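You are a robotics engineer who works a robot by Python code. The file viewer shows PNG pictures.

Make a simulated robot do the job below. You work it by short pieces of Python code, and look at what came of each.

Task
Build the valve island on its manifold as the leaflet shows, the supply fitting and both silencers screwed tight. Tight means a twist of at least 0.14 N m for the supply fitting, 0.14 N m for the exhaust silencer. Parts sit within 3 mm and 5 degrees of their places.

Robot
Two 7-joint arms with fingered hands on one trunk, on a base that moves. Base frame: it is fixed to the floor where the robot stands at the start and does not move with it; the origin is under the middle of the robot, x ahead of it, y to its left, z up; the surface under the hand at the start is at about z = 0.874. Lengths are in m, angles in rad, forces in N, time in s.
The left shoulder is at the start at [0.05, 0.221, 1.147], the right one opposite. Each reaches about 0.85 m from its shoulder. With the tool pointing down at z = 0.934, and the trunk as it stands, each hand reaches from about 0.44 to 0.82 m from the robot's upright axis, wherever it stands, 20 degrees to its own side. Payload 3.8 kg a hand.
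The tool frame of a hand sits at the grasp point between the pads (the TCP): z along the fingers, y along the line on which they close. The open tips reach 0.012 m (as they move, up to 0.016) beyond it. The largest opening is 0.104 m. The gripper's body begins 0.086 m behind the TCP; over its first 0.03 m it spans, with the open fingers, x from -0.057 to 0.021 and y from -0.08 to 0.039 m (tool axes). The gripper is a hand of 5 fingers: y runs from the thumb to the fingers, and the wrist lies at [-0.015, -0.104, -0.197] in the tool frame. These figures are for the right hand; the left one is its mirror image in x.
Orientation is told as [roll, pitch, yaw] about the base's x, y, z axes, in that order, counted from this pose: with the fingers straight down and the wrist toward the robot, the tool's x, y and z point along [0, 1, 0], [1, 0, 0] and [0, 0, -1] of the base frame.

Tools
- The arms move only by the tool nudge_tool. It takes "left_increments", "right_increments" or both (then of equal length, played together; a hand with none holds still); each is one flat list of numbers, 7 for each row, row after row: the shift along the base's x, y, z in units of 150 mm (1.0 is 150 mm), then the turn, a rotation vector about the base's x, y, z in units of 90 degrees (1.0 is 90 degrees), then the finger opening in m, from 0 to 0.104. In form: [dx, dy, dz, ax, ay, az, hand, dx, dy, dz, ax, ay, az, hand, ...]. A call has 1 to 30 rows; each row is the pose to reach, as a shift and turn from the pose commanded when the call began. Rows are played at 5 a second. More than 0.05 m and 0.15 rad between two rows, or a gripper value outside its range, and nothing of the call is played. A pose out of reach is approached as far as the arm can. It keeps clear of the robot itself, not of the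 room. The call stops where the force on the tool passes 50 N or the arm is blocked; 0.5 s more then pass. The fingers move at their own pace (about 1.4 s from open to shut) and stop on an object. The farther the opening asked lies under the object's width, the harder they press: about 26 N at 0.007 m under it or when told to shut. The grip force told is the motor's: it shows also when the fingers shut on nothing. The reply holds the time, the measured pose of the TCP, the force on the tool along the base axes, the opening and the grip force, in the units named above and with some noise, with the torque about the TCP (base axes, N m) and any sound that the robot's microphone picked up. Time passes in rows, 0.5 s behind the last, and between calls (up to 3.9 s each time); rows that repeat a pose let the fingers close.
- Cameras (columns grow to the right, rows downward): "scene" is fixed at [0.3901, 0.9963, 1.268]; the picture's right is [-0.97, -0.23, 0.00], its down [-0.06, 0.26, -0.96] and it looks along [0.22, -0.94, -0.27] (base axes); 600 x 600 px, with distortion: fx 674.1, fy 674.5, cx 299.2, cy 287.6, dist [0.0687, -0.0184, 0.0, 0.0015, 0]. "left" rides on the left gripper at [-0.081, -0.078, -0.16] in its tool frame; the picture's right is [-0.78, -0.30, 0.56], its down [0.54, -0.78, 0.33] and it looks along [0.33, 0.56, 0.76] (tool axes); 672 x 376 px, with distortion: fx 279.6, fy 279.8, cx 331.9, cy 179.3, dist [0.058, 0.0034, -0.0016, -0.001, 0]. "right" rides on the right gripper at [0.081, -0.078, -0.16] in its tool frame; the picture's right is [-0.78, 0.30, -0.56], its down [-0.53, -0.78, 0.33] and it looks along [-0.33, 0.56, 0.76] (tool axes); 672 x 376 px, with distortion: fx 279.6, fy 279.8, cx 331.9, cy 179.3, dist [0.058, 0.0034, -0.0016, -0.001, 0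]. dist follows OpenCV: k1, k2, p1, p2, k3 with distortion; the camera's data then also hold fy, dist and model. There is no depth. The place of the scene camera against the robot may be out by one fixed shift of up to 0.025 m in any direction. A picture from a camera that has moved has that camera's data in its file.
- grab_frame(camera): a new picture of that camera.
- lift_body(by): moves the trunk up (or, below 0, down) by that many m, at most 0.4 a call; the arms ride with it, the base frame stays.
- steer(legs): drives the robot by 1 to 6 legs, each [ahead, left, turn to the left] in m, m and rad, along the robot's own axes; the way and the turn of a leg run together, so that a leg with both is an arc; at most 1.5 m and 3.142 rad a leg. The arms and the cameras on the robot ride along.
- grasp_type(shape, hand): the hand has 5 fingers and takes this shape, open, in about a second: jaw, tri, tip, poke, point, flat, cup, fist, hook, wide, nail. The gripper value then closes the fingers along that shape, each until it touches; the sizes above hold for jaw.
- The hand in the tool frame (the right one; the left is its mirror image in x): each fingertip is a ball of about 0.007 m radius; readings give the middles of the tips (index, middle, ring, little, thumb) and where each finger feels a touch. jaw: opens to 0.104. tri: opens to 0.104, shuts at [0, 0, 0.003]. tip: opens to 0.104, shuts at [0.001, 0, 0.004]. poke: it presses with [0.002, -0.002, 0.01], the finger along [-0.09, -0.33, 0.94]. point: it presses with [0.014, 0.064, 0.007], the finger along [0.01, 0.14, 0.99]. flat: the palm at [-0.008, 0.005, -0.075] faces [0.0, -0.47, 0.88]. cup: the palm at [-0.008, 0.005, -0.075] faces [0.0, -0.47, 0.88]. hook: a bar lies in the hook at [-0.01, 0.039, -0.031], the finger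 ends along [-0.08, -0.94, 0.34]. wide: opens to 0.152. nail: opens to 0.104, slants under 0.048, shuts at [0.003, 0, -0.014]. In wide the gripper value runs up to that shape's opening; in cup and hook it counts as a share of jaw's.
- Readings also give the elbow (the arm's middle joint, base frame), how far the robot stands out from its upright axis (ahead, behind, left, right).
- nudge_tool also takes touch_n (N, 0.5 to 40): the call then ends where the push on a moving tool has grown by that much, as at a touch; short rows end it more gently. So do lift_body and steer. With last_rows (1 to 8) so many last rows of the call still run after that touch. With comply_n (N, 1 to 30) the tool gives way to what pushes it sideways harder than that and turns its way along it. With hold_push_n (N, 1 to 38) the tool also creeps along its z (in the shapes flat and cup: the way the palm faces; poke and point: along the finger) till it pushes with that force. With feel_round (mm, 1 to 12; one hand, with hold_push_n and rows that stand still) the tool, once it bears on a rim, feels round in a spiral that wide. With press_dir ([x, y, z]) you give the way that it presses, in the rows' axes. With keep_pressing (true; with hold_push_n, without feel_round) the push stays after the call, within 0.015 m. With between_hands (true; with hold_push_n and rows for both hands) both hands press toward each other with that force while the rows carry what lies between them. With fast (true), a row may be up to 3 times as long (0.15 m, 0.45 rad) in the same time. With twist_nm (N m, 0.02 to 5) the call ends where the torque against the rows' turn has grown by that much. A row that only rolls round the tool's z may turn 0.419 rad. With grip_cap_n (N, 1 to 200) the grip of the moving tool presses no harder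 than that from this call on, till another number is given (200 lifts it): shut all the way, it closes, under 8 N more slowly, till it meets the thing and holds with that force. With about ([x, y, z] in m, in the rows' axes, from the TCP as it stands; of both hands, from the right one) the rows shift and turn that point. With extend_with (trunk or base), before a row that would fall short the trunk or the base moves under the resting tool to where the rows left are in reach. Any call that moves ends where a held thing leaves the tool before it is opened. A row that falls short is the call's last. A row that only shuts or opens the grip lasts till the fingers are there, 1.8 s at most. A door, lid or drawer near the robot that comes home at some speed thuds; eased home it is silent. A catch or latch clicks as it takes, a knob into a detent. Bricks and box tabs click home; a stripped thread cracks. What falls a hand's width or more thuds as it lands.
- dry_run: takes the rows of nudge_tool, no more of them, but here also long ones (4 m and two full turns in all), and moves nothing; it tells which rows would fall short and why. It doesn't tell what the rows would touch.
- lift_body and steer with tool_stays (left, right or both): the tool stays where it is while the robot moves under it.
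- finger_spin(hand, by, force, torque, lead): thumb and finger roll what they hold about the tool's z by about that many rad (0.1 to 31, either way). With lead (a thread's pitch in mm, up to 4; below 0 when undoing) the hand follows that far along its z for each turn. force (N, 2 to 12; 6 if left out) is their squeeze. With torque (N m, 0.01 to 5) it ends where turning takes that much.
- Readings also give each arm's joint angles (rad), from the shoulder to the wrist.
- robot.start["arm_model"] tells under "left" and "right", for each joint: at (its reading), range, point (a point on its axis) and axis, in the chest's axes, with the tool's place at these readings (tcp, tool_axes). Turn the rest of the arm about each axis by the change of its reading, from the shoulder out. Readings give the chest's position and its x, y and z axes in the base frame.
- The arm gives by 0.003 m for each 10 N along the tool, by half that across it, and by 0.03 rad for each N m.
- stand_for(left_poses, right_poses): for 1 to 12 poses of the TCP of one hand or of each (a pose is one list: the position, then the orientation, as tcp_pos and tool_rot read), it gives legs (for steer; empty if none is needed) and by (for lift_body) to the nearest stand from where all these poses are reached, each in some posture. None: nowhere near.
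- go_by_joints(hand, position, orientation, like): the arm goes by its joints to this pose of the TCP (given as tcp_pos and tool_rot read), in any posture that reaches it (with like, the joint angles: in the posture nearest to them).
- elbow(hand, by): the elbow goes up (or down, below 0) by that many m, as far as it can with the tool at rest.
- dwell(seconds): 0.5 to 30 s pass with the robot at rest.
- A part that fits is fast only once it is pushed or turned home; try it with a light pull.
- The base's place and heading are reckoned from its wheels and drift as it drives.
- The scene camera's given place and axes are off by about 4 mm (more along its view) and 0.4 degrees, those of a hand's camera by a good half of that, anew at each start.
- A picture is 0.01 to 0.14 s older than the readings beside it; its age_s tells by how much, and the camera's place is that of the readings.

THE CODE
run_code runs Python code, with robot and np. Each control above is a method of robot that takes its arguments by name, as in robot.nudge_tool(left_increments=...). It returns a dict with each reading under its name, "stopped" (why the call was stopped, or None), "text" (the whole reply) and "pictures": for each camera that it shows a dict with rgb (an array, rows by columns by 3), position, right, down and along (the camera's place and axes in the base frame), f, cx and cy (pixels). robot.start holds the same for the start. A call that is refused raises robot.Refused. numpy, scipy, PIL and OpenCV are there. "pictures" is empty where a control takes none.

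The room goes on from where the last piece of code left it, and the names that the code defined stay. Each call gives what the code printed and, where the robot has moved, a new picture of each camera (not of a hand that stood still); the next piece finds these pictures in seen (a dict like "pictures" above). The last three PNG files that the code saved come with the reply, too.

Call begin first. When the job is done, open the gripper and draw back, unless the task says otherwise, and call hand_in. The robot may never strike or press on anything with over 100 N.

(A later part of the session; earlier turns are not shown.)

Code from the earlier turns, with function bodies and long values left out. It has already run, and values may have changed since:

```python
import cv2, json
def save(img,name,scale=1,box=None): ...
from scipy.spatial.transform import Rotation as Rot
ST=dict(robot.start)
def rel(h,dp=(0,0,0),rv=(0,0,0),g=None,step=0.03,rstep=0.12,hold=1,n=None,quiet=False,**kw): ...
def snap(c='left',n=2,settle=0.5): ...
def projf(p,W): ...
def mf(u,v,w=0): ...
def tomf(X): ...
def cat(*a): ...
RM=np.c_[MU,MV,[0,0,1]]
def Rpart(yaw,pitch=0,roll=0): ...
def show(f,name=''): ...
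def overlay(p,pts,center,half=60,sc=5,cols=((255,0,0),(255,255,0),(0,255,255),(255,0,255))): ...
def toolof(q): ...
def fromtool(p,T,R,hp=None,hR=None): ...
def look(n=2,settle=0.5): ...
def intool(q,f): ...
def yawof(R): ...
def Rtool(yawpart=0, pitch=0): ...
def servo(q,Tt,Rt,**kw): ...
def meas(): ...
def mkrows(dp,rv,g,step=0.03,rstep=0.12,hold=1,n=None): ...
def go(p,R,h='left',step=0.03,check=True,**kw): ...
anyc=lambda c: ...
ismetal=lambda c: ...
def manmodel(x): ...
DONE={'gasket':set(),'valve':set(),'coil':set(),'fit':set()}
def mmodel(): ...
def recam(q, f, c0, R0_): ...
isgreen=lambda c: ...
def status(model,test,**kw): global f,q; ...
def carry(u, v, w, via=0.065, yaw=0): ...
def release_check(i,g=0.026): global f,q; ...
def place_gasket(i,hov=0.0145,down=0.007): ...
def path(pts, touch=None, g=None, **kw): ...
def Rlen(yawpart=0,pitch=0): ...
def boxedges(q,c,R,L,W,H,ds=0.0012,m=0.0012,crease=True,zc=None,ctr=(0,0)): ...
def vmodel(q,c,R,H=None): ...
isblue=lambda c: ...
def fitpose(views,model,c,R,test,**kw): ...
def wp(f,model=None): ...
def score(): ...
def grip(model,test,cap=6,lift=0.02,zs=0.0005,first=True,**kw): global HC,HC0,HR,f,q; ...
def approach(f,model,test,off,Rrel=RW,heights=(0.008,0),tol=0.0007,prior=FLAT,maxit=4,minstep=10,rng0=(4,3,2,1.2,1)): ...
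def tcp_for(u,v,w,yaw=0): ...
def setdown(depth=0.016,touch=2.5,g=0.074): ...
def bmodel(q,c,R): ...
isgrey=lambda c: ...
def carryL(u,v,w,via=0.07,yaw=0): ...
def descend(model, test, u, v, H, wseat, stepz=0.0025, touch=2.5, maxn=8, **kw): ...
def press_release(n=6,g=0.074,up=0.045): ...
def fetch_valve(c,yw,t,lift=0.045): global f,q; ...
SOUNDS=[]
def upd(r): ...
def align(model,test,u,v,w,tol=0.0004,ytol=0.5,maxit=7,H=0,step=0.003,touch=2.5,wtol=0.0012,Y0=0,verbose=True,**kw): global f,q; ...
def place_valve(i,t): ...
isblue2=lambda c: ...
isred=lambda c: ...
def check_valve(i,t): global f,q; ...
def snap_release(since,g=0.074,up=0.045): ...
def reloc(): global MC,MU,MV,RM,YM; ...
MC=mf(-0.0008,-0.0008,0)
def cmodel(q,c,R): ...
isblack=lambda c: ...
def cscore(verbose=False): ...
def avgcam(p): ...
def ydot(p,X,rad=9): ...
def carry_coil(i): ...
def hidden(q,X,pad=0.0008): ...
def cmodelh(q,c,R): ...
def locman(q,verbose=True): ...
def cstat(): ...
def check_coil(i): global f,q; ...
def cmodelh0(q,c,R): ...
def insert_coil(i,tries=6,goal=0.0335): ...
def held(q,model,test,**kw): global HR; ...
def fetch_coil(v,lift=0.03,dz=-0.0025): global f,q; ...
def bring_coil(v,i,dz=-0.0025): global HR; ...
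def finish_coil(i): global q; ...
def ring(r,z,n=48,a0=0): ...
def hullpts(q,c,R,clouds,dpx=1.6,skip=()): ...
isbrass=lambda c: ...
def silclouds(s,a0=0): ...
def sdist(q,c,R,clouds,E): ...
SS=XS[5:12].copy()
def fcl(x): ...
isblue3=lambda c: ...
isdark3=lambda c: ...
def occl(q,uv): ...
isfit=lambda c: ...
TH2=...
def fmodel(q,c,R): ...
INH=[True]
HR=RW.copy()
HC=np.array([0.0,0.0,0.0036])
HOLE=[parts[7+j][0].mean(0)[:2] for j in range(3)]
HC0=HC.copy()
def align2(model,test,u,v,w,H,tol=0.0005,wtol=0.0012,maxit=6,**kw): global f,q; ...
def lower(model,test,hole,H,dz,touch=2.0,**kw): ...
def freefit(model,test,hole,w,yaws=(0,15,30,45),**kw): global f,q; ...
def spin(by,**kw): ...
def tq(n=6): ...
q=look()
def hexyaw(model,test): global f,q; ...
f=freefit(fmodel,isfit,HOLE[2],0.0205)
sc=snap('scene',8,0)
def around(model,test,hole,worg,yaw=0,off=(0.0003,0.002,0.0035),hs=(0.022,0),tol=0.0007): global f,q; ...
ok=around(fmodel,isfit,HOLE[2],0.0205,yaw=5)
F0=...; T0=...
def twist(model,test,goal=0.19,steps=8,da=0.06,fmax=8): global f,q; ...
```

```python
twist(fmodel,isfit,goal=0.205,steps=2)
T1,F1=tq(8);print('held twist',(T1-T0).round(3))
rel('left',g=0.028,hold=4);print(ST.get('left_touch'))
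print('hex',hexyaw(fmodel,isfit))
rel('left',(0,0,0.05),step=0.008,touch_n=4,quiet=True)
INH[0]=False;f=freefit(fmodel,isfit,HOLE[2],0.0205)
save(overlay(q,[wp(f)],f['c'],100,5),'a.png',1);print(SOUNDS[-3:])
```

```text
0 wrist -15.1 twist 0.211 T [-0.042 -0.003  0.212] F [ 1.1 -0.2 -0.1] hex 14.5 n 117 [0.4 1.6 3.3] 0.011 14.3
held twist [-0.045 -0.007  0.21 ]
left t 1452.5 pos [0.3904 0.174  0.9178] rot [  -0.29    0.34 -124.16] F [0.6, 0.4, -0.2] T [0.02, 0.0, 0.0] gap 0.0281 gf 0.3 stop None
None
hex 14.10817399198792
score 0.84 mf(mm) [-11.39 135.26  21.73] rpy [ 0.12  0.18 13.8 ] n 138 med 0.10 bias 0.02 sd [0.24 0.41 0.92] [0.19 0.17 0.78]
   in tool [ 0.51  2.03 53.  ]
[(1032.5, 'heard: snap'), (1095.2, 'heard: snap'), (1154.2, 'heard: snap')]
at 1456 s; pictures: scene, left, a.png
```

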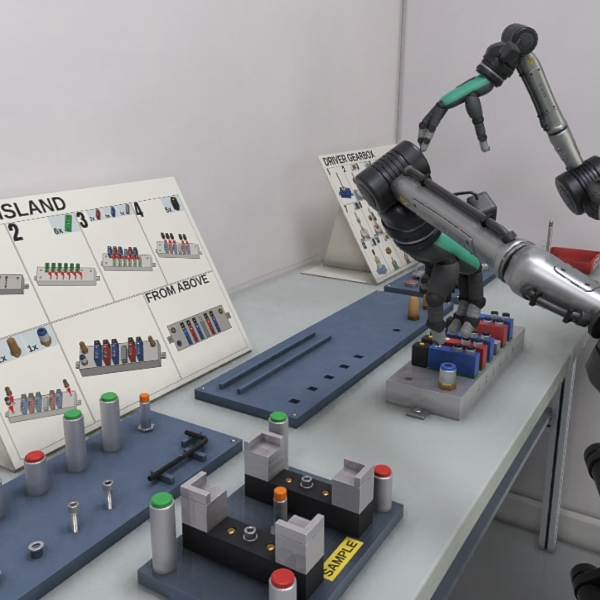

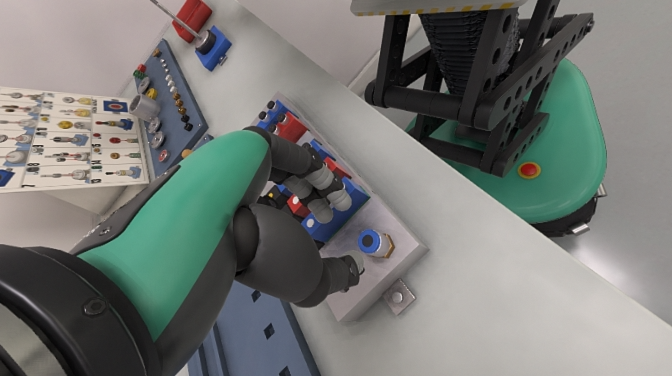

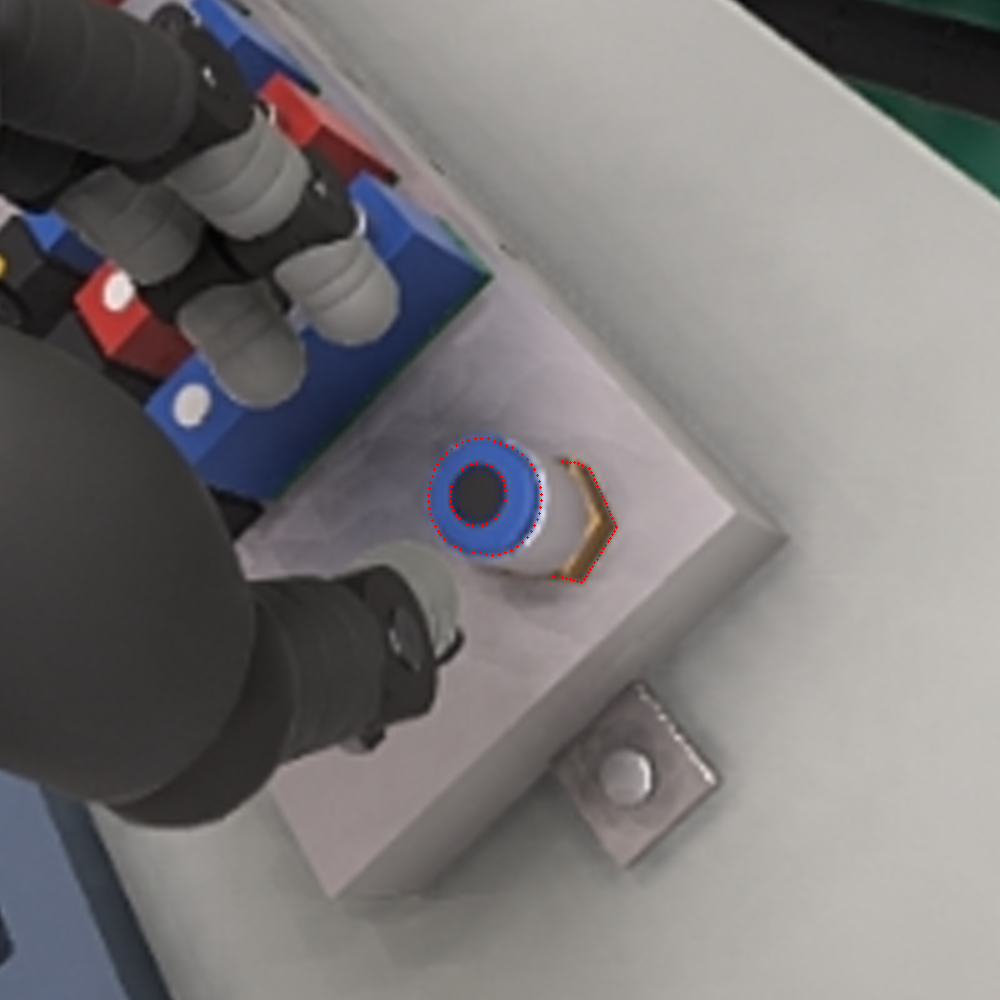

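```python
ZGS=0.025
def smodel(q,c,R):
    cl=[C-[0,0,ZGS] for C in silclouds(SS)]
    P_,N,T,ID=hullpts(q,c,R,cl,1.0);X=c+P_@R.T;uv=projf(q,X)
    k=~hidden(q,X)
    if INH[0]: k&=np.array([cv2.pointPolygonTest(TH2,(float(a),float(b)),True)<-1 for a,b in uv])
    return P_[k],N[k],T[k]
def fetch_sil(v):
    global q,f,HC,HR,HC0
    t=tomf(ST['left_tcp_pos']);rel('left',(0,0,0.09-t[2]),step=0.012,quiet=True)
    upd(robot.grasp_type(shape='tip',hand='left'));rel('left',g=0.032,hold=2,quiet=True)
    go(mf(0.1523,v,0.09),Rtool(0),step=0.025);go(mf(0.1523,v,0.045),Rtool(0),step=0.012)
    INH[0]=False
    q=look(3);f=fitpose(q,smodel,mf(0.1523,v,-0.019+ZGS),RM,isbrass,prior=(0.003,0.003,0.0007,0.005,0.005,0.03),minstep=8);show(f)
    save(overlay(q,[wp(f)],f['c'],60,8),'b.png',1)
    q,f,ok=approach(f,smodel,isbrass,(0,0,0.0035),heights=(0.018,0),prior=(0.003,0.003,0.001,0.005,0.005,0.02),minstep=8,rng0=(2,1.5,1.2))
    if not ok: return False
    HC,HR=intool(q,f);HC0=HC.copy();INH[0]=True
    rel('left',g=0.0,hold=2,grip_cap_n=7);print('  touch',ST.get('left_touch'))
    q=look();f=held(q,smodel,isbrass,sig3=(0.001,0.001,0.0004),minstep=8,rngs=(2.5,2,1.5,1.2),pr=(0.004,0.004,0.004,0.015,0.03,0.2))
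    im1=overlay(q,[wp(f)],f['c'],60,6)
    rel('left',(0,0,0.022),step=0.004)
    q=look();f=held(q,smodel,isbrass,sig3=(0.001,0.001,0.0004),minstep=8,rngs=(2.5,2,1.5,1.2),pr=(0.004,0.004,0.004,0.015,0.03,0.2),setref=True);print('  touch',ST.get('left_touch'))
    save(np.hstack([im1,overlay(q,[wp(f)],f['c'],60,6)]),'a.png',1);return True
print(fetch_sil(-0.150))
```

```text
mf(mm) [ 154.69 -152.21    5.86] rpy [-0.   -0.16 -0.03] n 87 med 0.16 bias -0.04 sd [0.27 0.25 0.66] [0.23 0.23 0.78]
 mf(mm) [ 154.98 -152.44    4.6 ] rpy [-0.31 -0.5  -0.44] n 96 med 0.19 bias -0.06 sd [0.34 0.33 0.86] [0.22 0.22 0.68]
  servo d(mm) [  5.39  -2.21 -18.  ] rot [-0.32 -0.45 -0.5 ]
  servo d(mm) [ -0.07   0.04 -19.14] rot [-0.58  0.05  0.25]
  servo d(mm) [-3.21  2.35  0.01] rot [ 0.21 -0.11 -1.04]
  servo d(mm) [0.33 0.46 2.29] rot [-0.21  0.34 -0.12]
  servo d(mm) [-0.11  0.96  1.62] rot [-0.16 -0.04 -0.12]
  part in tool [-0.93  0.52  4.15] n 117 None
left t 1478.0 pos [ 0.4568 -0.1495  0.9052] rot [   0.52   -1.2  -110.24] F [-0.1, -0.9, -0.1] T [-0.02, 0.01, -0.02] gap 0.0155 gf 6.5 stop None
  touch [[0.0006, 0.0077, 0.0044], None, None, None, [-0.0011, -0.0093, 0.003]]
  in hand [-0.2   0.07  3.96] [1.18 2.09 1.22] n 95 med 0.19
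left t 1480.3 pos [ 0.4582 -0.1495  0.928 ] rot [   0.52   -1.2  -110.24] F [0.5, -0.6, 0.2] T [-0.01, 0.02, 0.03] gap 0.0158 gf 7.2 stop None
  in hand [-0.55 -0.25  4.12] [1.24 2.45 2.64] n 100 med 0.17
  touch [[-0.0002, 0.0079, 0.0038], None, None, None, [-0.0012, -0.0094, 0.0029]]
True
at 1481 s; pictures: scene, left, b.png, a.png
```

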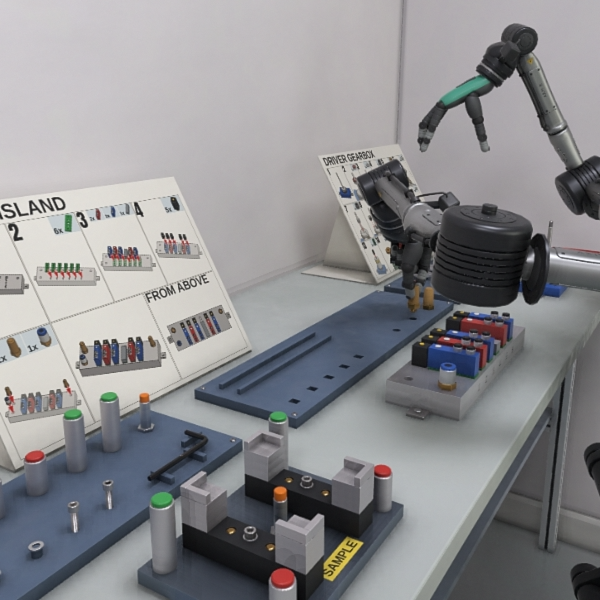

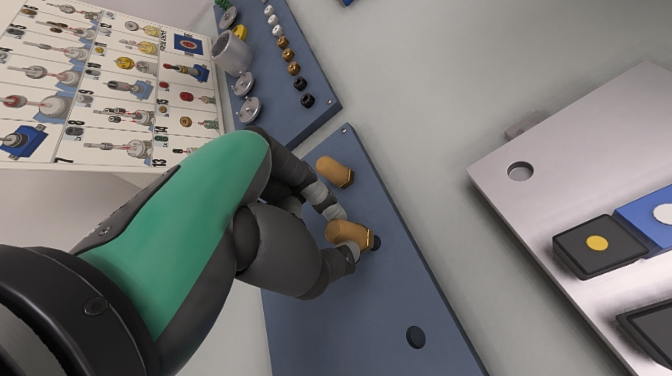

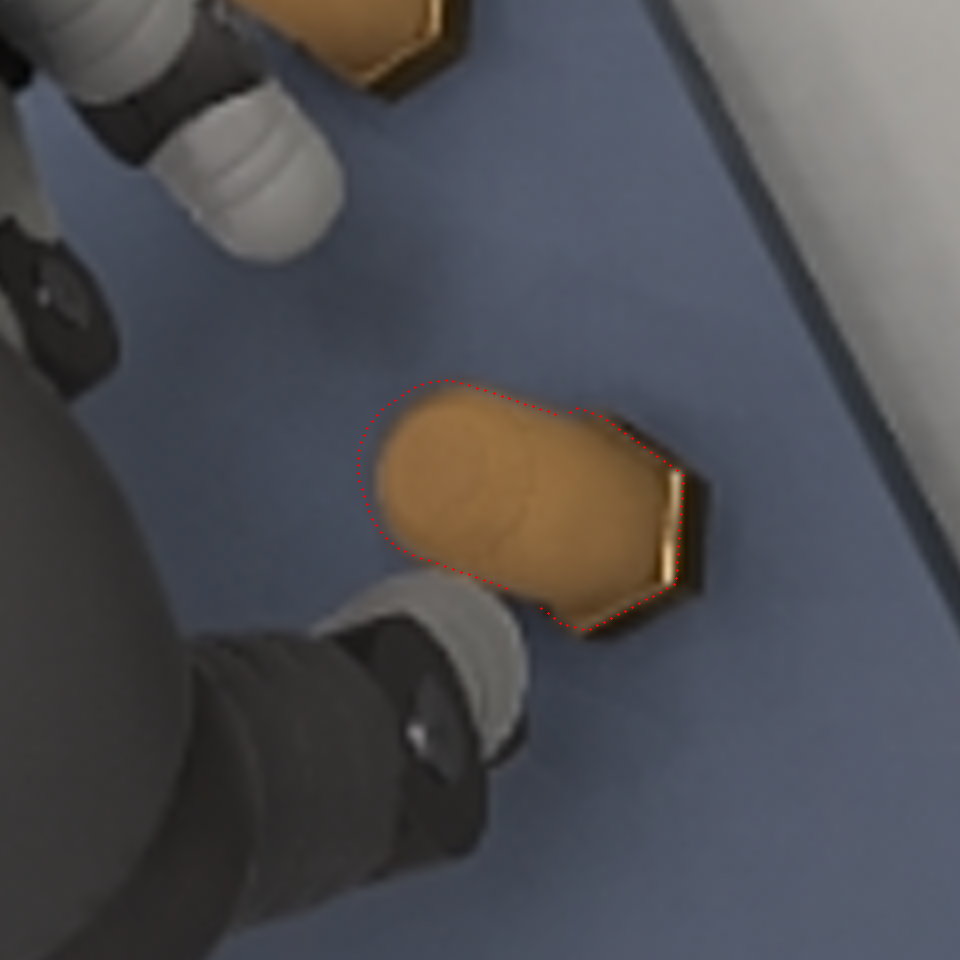

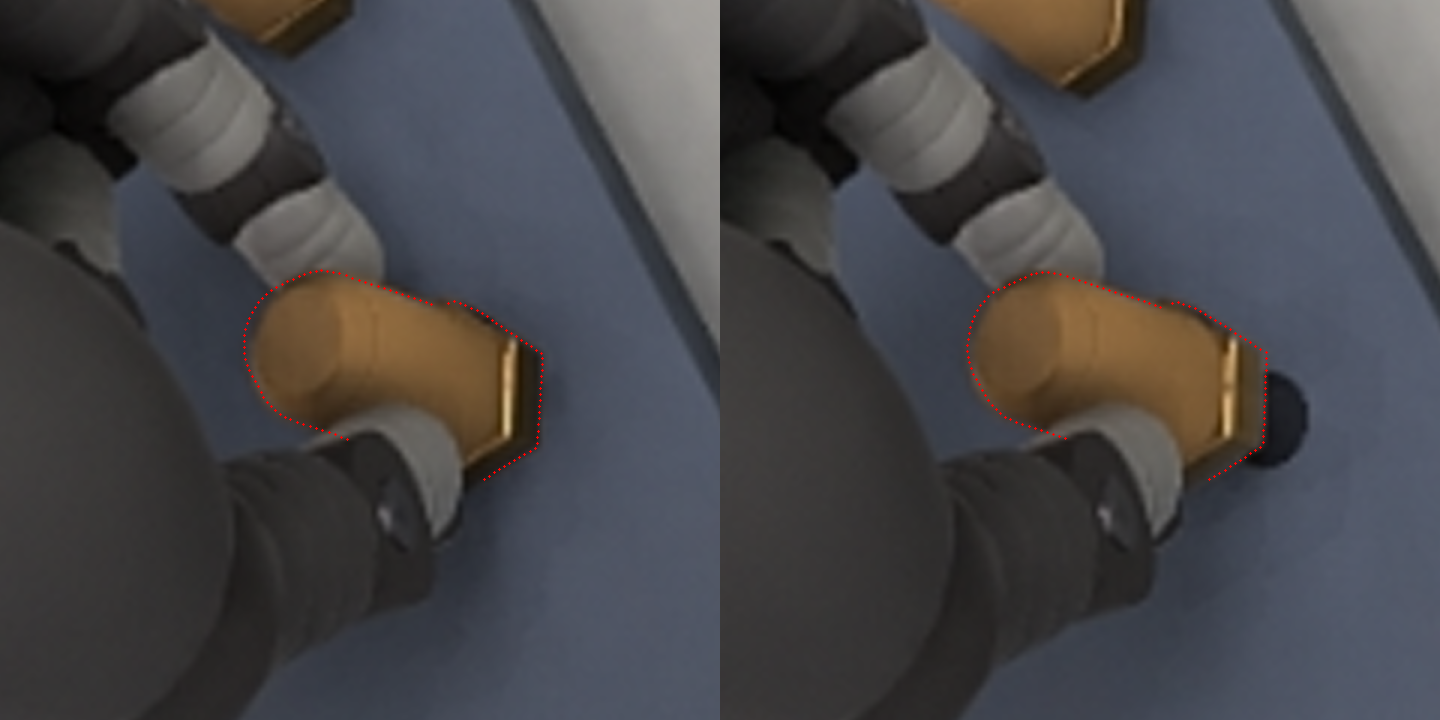

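```python
SK=dict(sig3=(0.0006,0.0006,0.0003),minstep=8,rngs=(1.5,1.5,1.2,1.2),pr=(0.004,0.004,0.004,0.015,0.03,0.1))
HS=ZGS+0.006
def carry_sil(hole):
    global q,f
    t=tomf(ST['left_tcp_pos']);rel('left',(0,0,0.10-t[2]),step=0.012,quiet=True)
    Tt,Rt=tcp_for(hole[0],hole[1],0.095);go(Tt,Rt,step=0.02);print(ST['left_elbow'])
    Tt,Rt=tcp_for(hole[0],hole[1],0.058);go(Tt,Rt,step=0.008);print(ST['left_elbow'])
    status(smodel,isbrass,**SK)
    save(overlay(q,[wp(f),MC+mmodel()[0]@RM.T],f['c'],70,7),'a.png',1)
carry_sil(HOLE[0])
sc=snap('scene',8,0);save(sc['rgb'],'b.png',9,(370,310,470,410))
```

```text
[0.2526, 0.4525, 1.0814]
[0.2479, 0.4562, 1.0704]
  in hand [-1.16 -0.56  4.24] [1.18 0.57 5.04] n 106 med 0.21
   part at [ 39.71 135.25  58.74] rpy [1.   0.5  4.83] tcp [ 40.86 134.71  62.99] F [-0.05, -0.08, -0.14] [[0.0, 0.0084, 0.004], None, None, None, [-0.0024, -0.0095, 0.0033]]
at 1489 s; pictures: scene, left, a.png, b.png
```

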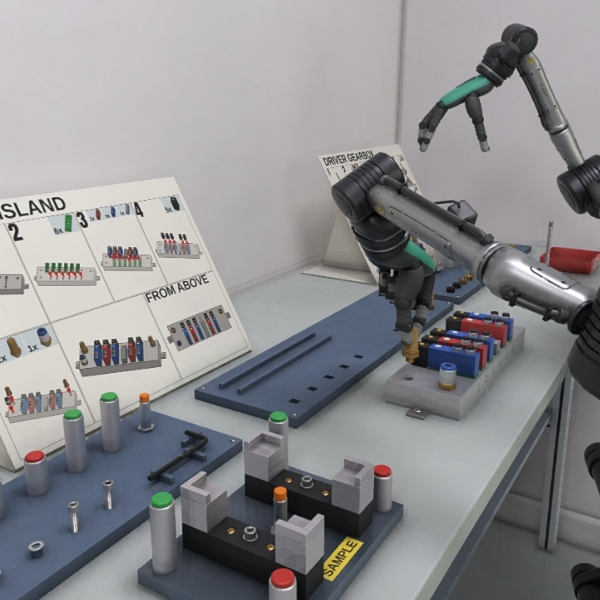

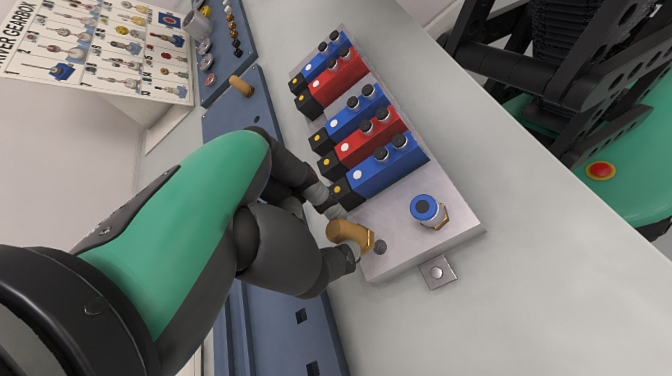

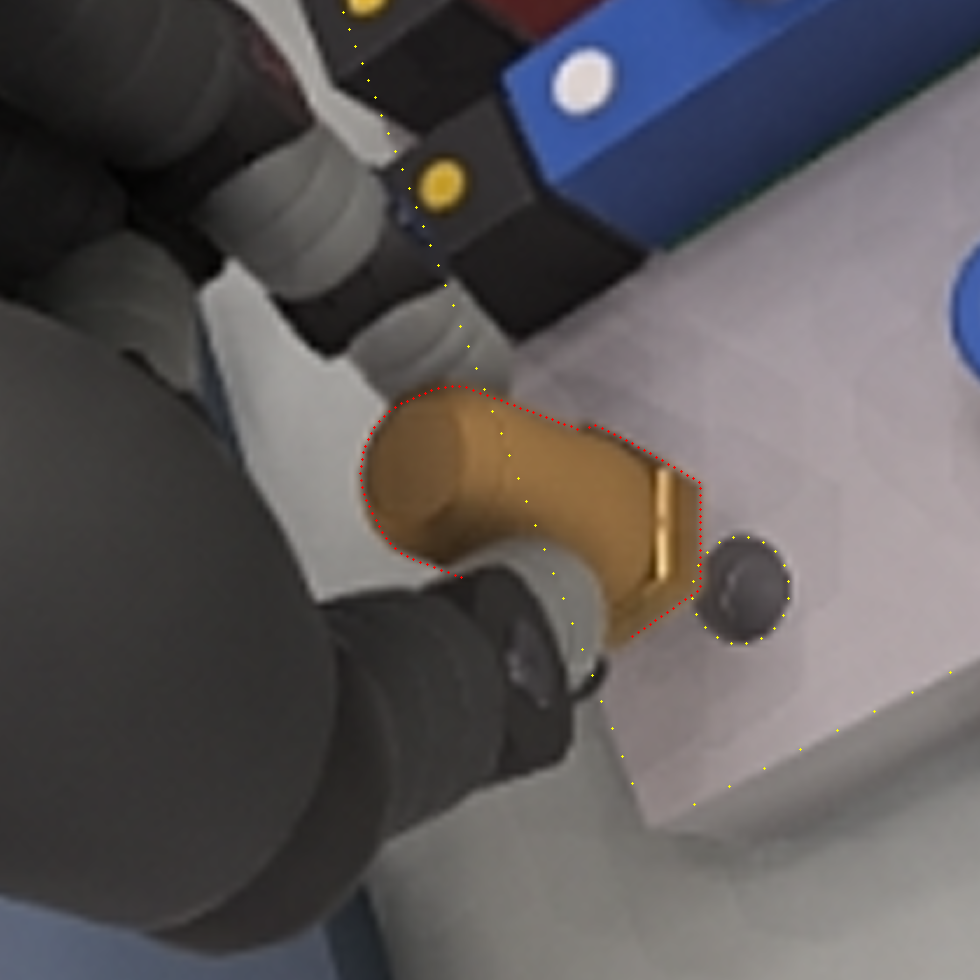

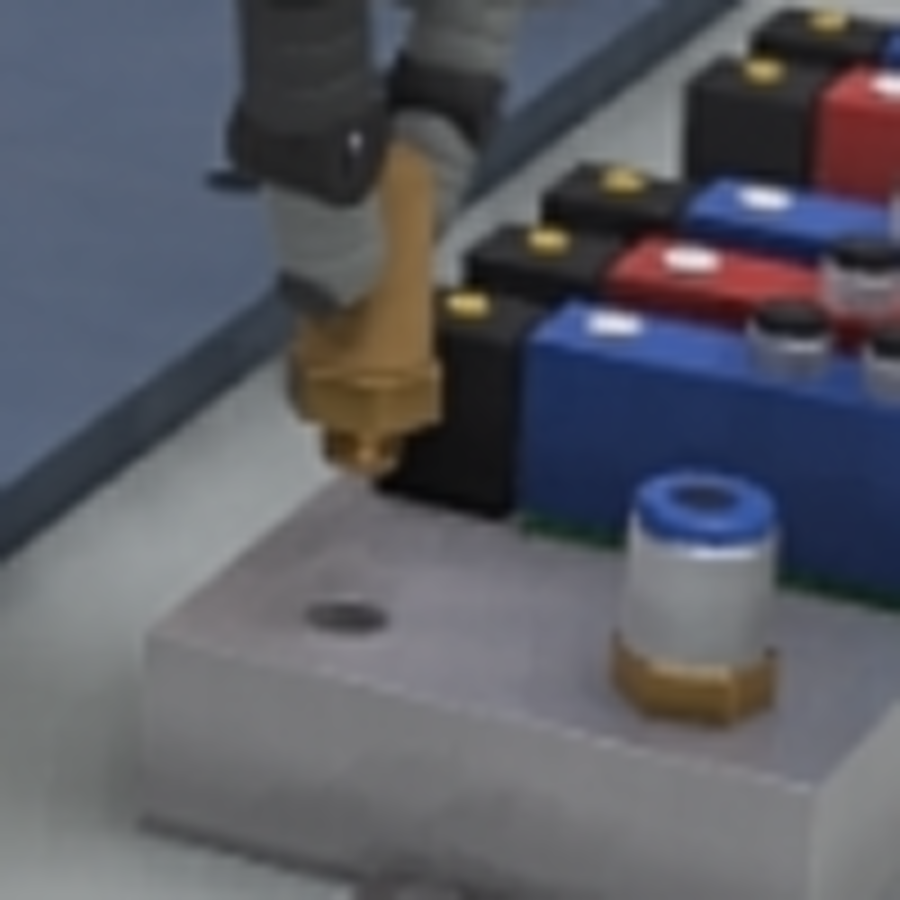

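```python
def put_sil(hole):
    ok=align2(smodel,isbrass,hole[0],hole[1],0.043,H=HS,tol=0.0008,**SK)
    ok=align2(smodel,isbrass,hole[0],hole[1],0.0365,H=HS,tol=0.0005,**SK);print(ok)
    r=lower(smodel,isbrass,hole,HS,0.005,**SK)
    for k in range(3):
        if ST['left_mean force'][2]>0.8 or tomf(f['c'])[2]<ZGS+0.003: break
        r=lower(smodel,isbrass,hole,HS,0.003,**SK)
    save(overlay(q,[wp(f),MC+mmodel()[0]@RM.T],f['c'],70,7),'a.png',1)
put_sil(HOLE[0])
sc=snap('scene',8,0);save(sc['rgb'],'b.png',12,(375,330,445,400))
```

```text
in hand [-1.14 -0.62  4.24] [1.08 0.56 4.99] n 104 med 0.20
   part at [ 39.66 135.36  58.92] err [  1.73  -0.83 -15.92] axis [ 0.54 -0.87] F [-0.23, -0.2, -0.55] man n 151 0.22
  in hand [-1.24 -0.83  4.24] [1.99 1.33 5.4 ] n 104 med 0.18
   part at [ 41.04 134.74  43.2 ] err [ 0.85 -0.7  -0.2 ] axis [ 1.47 -1.78] F [0.32, 0.53, -0.16] man n 142 0.20
  in hand [-1.43 -0.65  4.33] [1.5  1.48 5.47] n 106 med 0.18
   part at [ 41.43 134.67  42.87] err [ 0.54 -0.33  0.13] axis [ 1.6  -1.21] F [0.08, -0.37, -0.57] man n 136 0.15
  in hand [-1.45 -0.68  4.31] [1.44 1.38 5.81] n 106 med 0.17
   part at [ 41.44 134.71  42.89] err [ 0.47 -0.34 -6.39] axis [ 1.49 -1.15] F [-0.33, -0.28, -0.49] man n 136 0.16
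  in hand [-1.46 -0.55  4.29] [1.48 1.13 6.28] n 107 med 0.22
   part at [ 41.41 134.01  35.45] err [0.36 0.36 1.05] axis [ 1.24 -1.15] F [0.04, -0.06, -0.4] man n 135 0.14
True
   stopped in row 6 (left hand): the force on the tool changed by as much as was asked; the c
  in hand [-2.01 -0.51  4.33] [1.29 1.65 7.59] n 100 med 0.18
   part at [ 40.99 134.55  31.34] rpy [1.14 1.64 7.33] tcp [ 42.99 134.04  35.67] F [-1.83, 2.11, 0.9] [[-0.0011, 0.0076, 0.0035], None, None, None, [-0.0036, -0.0105, 0.0034]]
     stub at [ 40.03 135.05   0.35]
at 1498 s; pictures: scene, left, a.png, b.png
```

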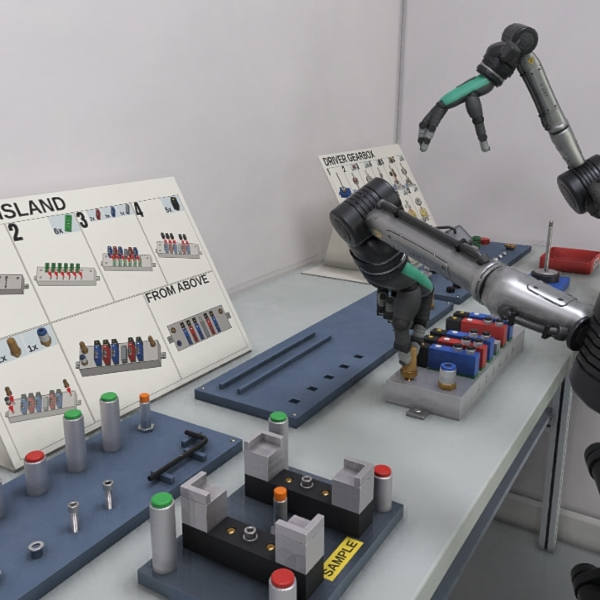

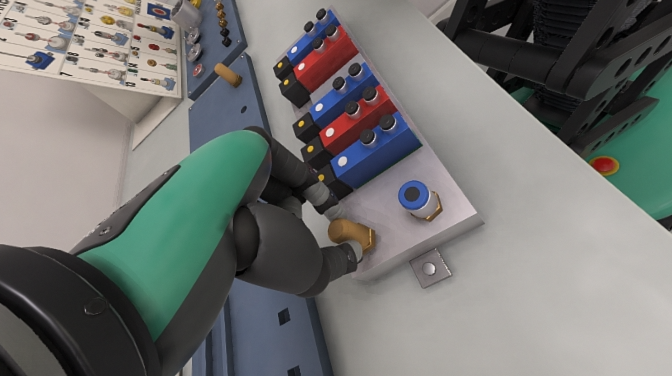

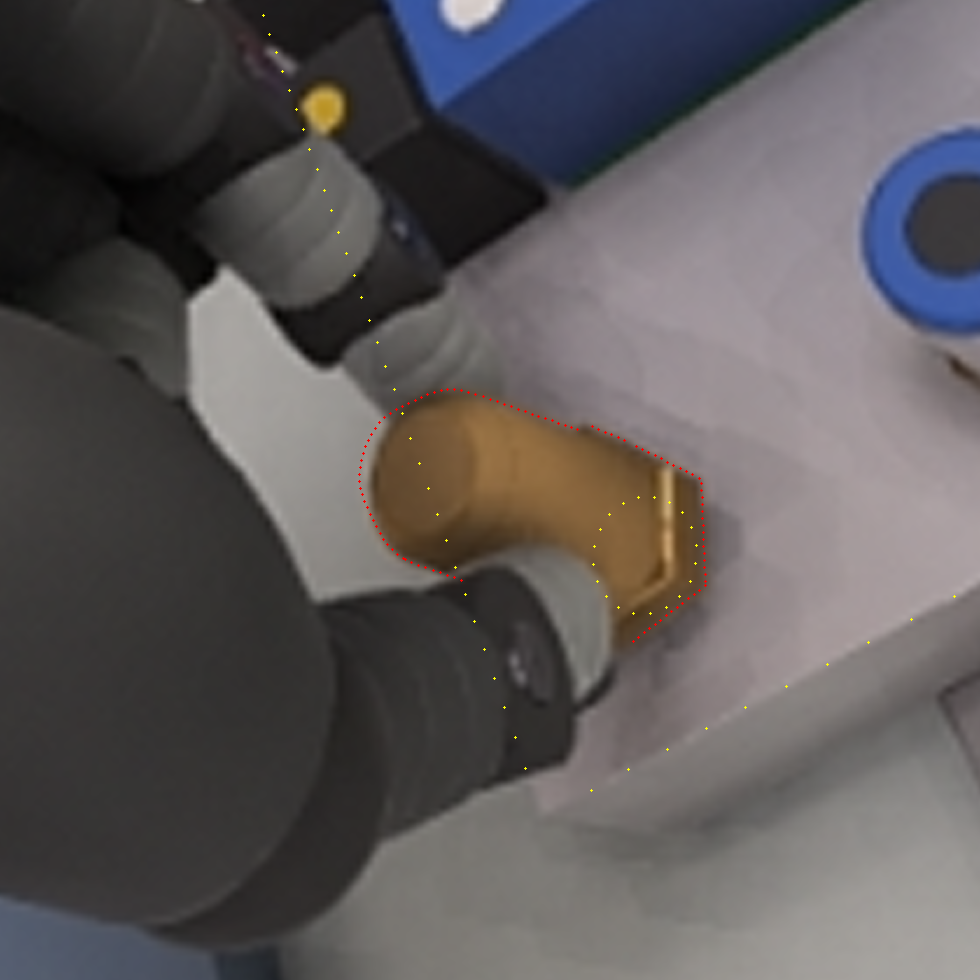

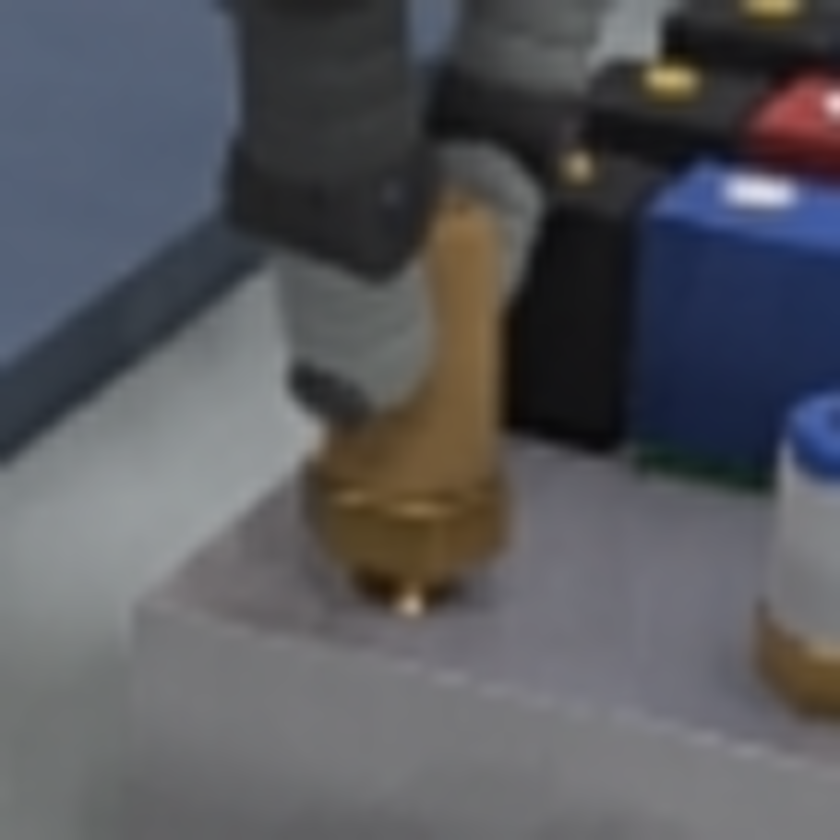

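```python
r=path([(-0.0008,0.0004,0),(-0.0017,0.0008,0),(-0.0017,0.0008,0)],touch=4);status(smodel,isbrass,**SK)
r=rel('left',hold=5,hold_push_n=2.5,press_dir=[0,0,-1]);status(smodel,isbrass,**SK)
r=path([(0,0,0.0008),(0,0,0.0016),(0,0,0.0016)],touch=5);status(smodel,isbrass,**SK)
save(overlay(q,[wp(f),MC+mmodel()[0]@RM.T],f['c'],70,7),'a.png',1)
sc=snap('scene',8,0);save(sc['rgb'],'b.png',12,(375,330,445,400))
```

```text
in hand [-1.98 -0.59  4.39] [-0.04  0.81  6.62] n 103 med 0.23
   part at [ 40.49 135.29  31.06] rpy [-0.31  0.9   6.42] tcp [ 42.48 134.71  35.45] F [-1.43, -0.69, -1.52] [[-0.0013, 0.0075, 0.0041], None, None, None, [-0.0017, -0.0087, 0.0034]]
left t 1500.5 pos [0.4427 0.1552 0.9284] rot [   0.06   -0.11 -109.03] F [0.2, 0.7, 0.4] T [-0.02, 0.01, 0.02] gap 0.0122 gf 7.1 stop None
  in hand [-1.38 -0.28  4.27] [-0.38  1.06  6.44] n 105 med 0.19
   part at [ 40.77 135.19  30.67] rpy [-0.63  1.03  6.26] tcp [ 42.14 134.92  34.94] F [-0.59, -0.8, 1.23] [[-0.0006, 0.0085, 0.004], None, None, None, [-0.0007, -0.0091, 0.0031]]
  in hand [-1.62 -0.41  4.32] [-0.72  0.72  6.64] n 103 med 0.20
   part at [ 40.61 135.2   30.78] rpy [-0.99  0.76  6.43] tcp [ 42.23 134.81  35.1 ] F [-0.33, -0.06, -0.66] [[-0.0009, 0.0085, 0.0031], None, None, None, [-0.0008, -0.0091, 0.0025]]
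at 1502 s; pictures: scene, a.png, b.png
```

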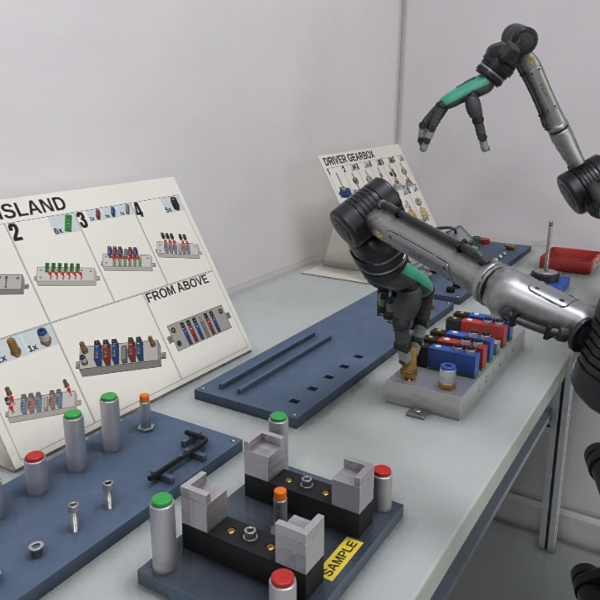

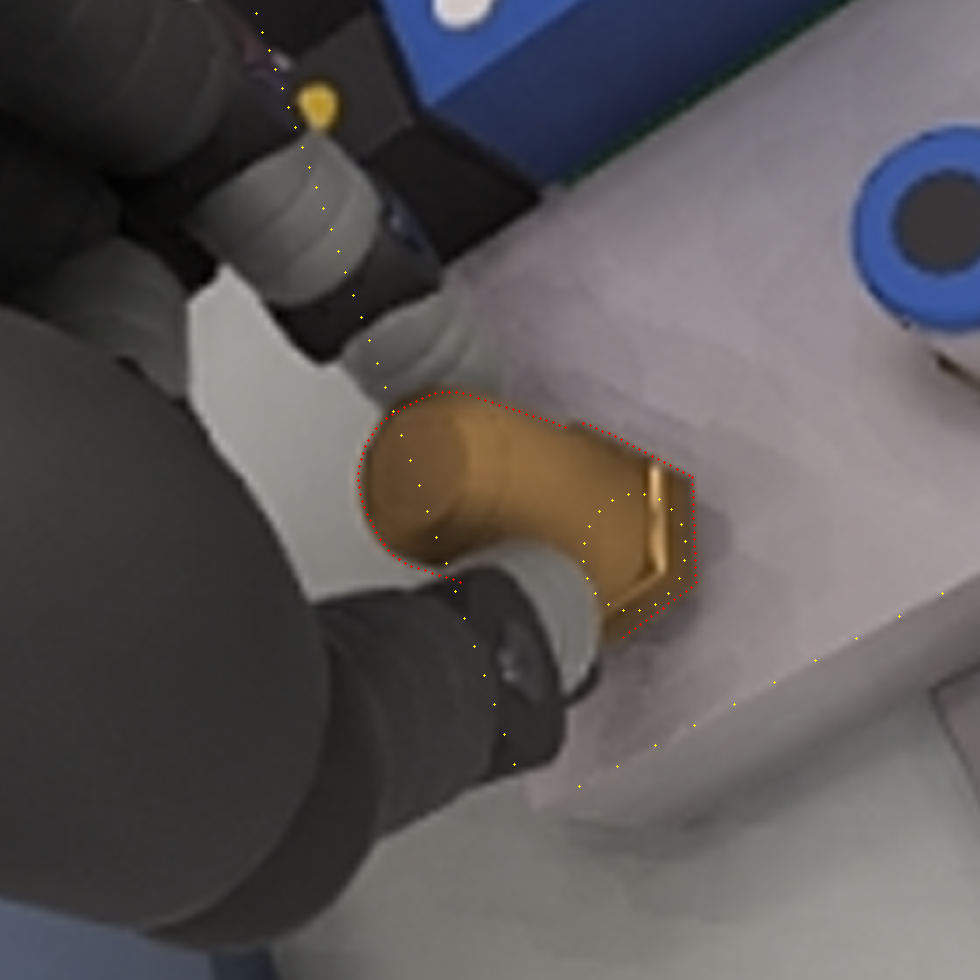

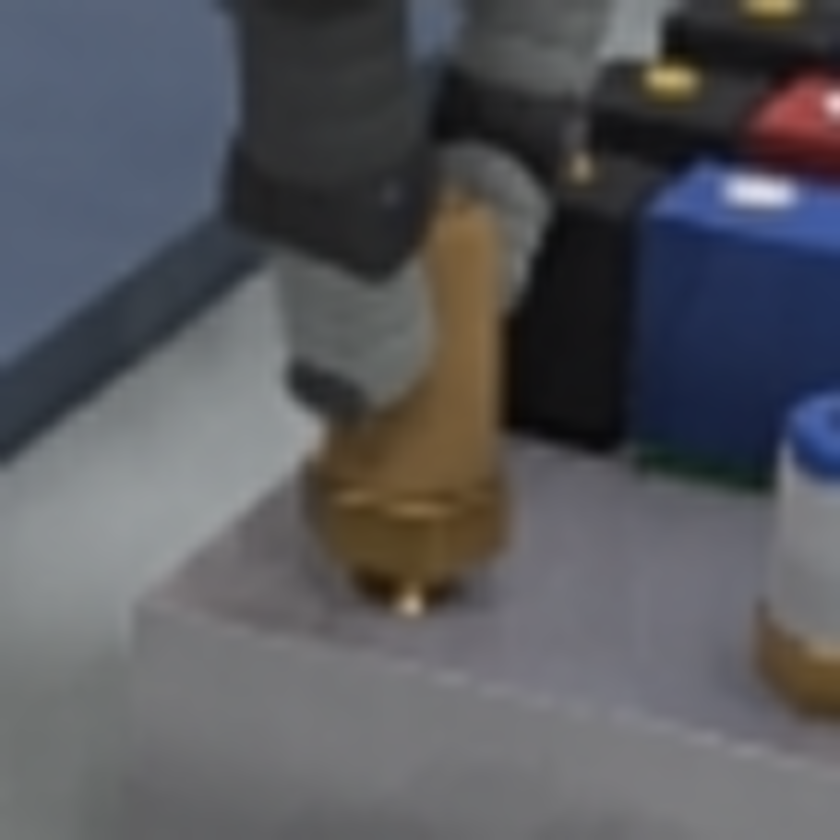

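```python
r=path([(-0.001,0,-0.0007),(-0.001,0,-0.0013),(-0.001,0,-0.0013)],touch=4);status(smodel,isbrass,**SK)
r=spin(3.14,force=6,torque=0.08,lead=2.0)
f=freefit(smodel,isbrass,HOLE[0],ZGS+0.004)
save(overlay(q,[wp(f)],f['c'],70,7),'a.png',1)
sc=snap('scene',8,0);save(sc['rgb'],'b.png',12,(375,330,445,400))
```

```text
in hand [-0.95 -0.2   4.21] [-0.73  0.68  6.19] n 105 med 0.18
   part at [ 40.67 135.23  30.59] rpy [-1.05  0.74  6.03] tcp [ 41.62 135.05  34.8 ] F [0.98, -1.6, 0.5] [[-0.0003, 0.0088, 0.0039], None, None, None, [-0.0009, -0.0078, 0.0027]]
['time_s: 1516.4', 'left_tcp_pos: [0.4424, 0.1553, 0.9265]', 'left_tool_rot: [0.001, -0.002, -1.905]', 'left_wrist_force: [-0.4, -0.8, 0.3]', 'left_wrist_torque: [0.03, 0.0, 0.01]', 'fingers rolled: 3.107', 'strokes: 6'] 0.02 None
score 0.80 mf(mm) [ 41.05 134.78  29.4 ] rpy [-0.06  0.45 53.25] n 104 med 0.18 bias 0.05 sd [0.04 0.48 0.73] [0.23 0.14 0.76]
   in tool [-0.11 -0.03  4.07]
at 1517 s; pictures: scene, left, a.png, b.png
```

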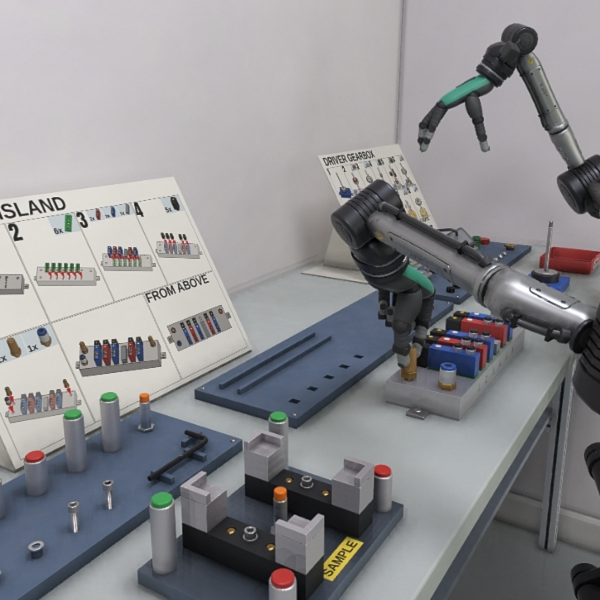

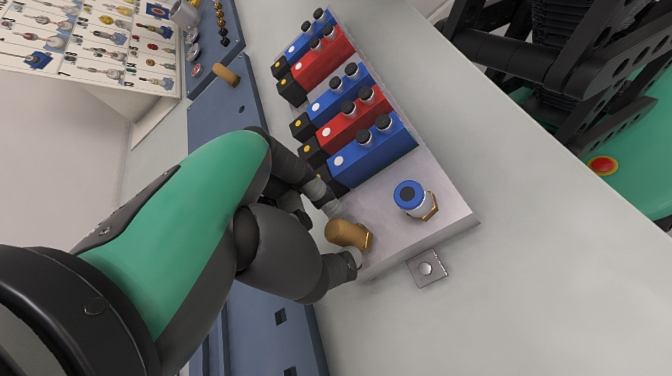

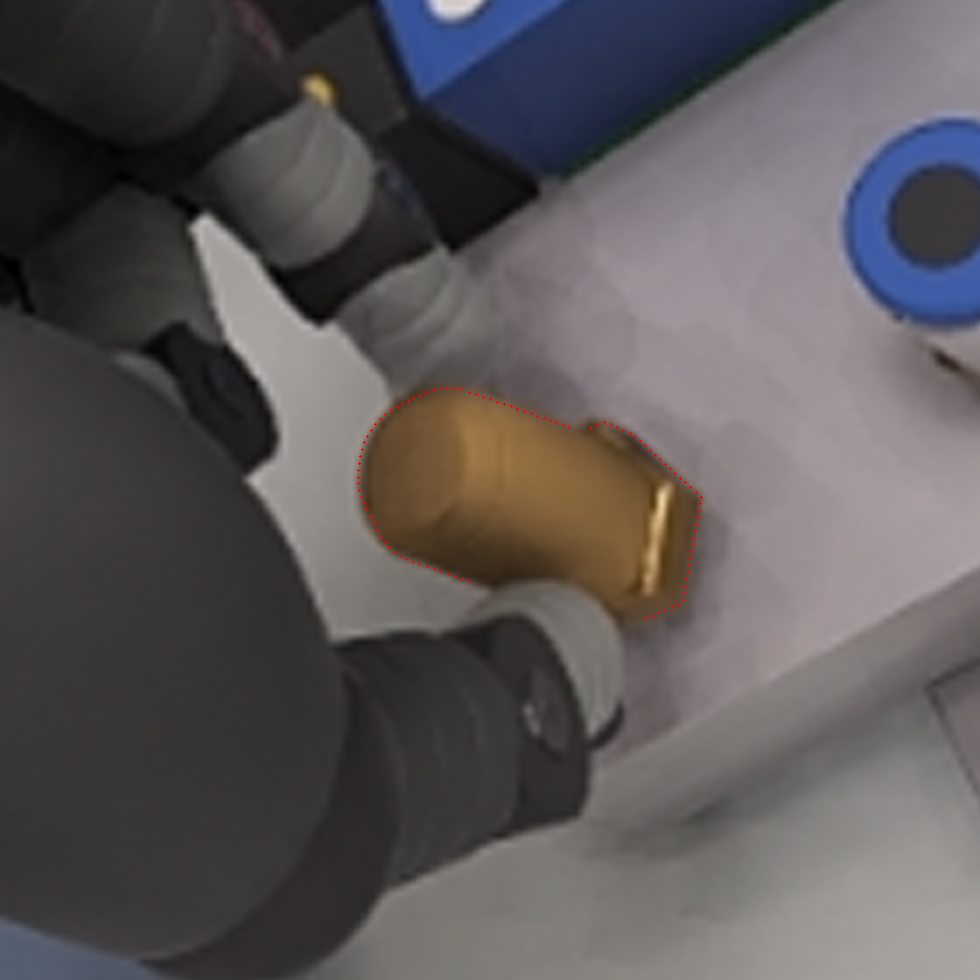

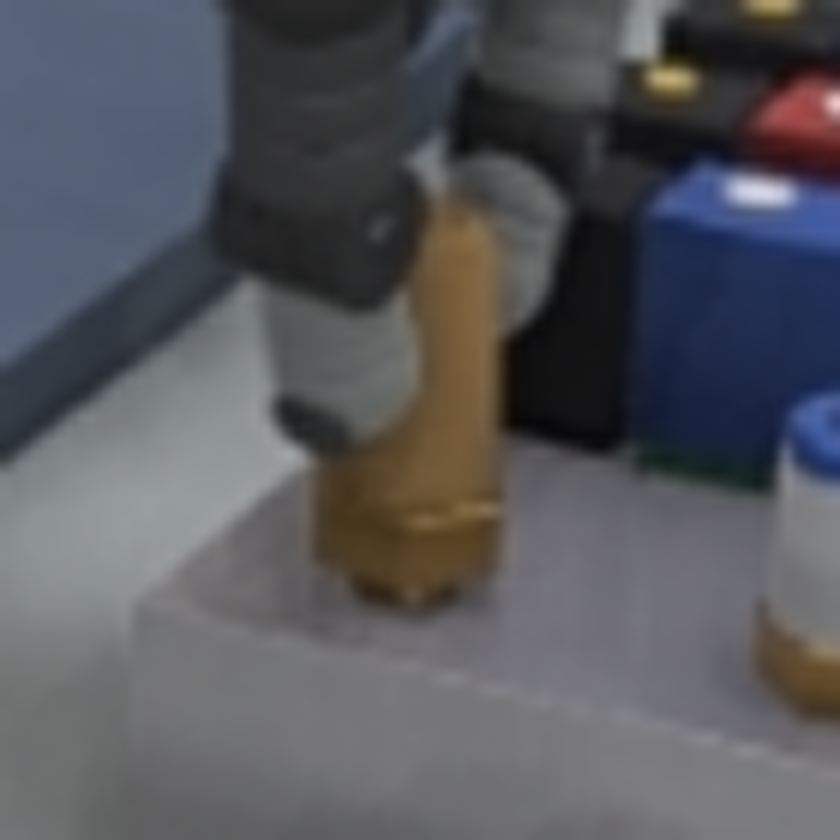

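```python
r=spin(13.0,force=6,torque=0.06,lead=2.0)
f=freefit(smodel,isbrass,HOLE[0],ZGS+0.001)
save(overlay(q,[wp(f)],f['c'],70,7),'a.png',1)
sc=snap('scene',8,0);save(sc['rgb'],'b.png',12,(375,330,445,400))
```

```text
['time_s: 1578.8', 'left_tcp_pos: [0.4423, 0.1538, 0.925]', 'left_tool_rot: [0.001, 0.003, -1.907]', 'left_wrist_force: [0.1, 1.0, 0.3]', 'left_wrist_torque: [-0.02, 0.01, 0.0]', 'fingers rolled: 12.915', 'strokes: 25', 'stopped: the twist at the wrist rose to the torque asked for'] 0.035 the twist at the wrist rose to the torque asked for
score 0.76 mf(mm) [ 40.22 135.39  26.98] rpy [ 0.07  0.07 30.62] n 103 med 0.18 bias 0.11 sd [0.13 0.46 0.74] [0.22 0.15 0.76]
   in tool [-2.03 -1.01  4.81]
at 1579 s; pictures: scene, left, a.png, b.png
```

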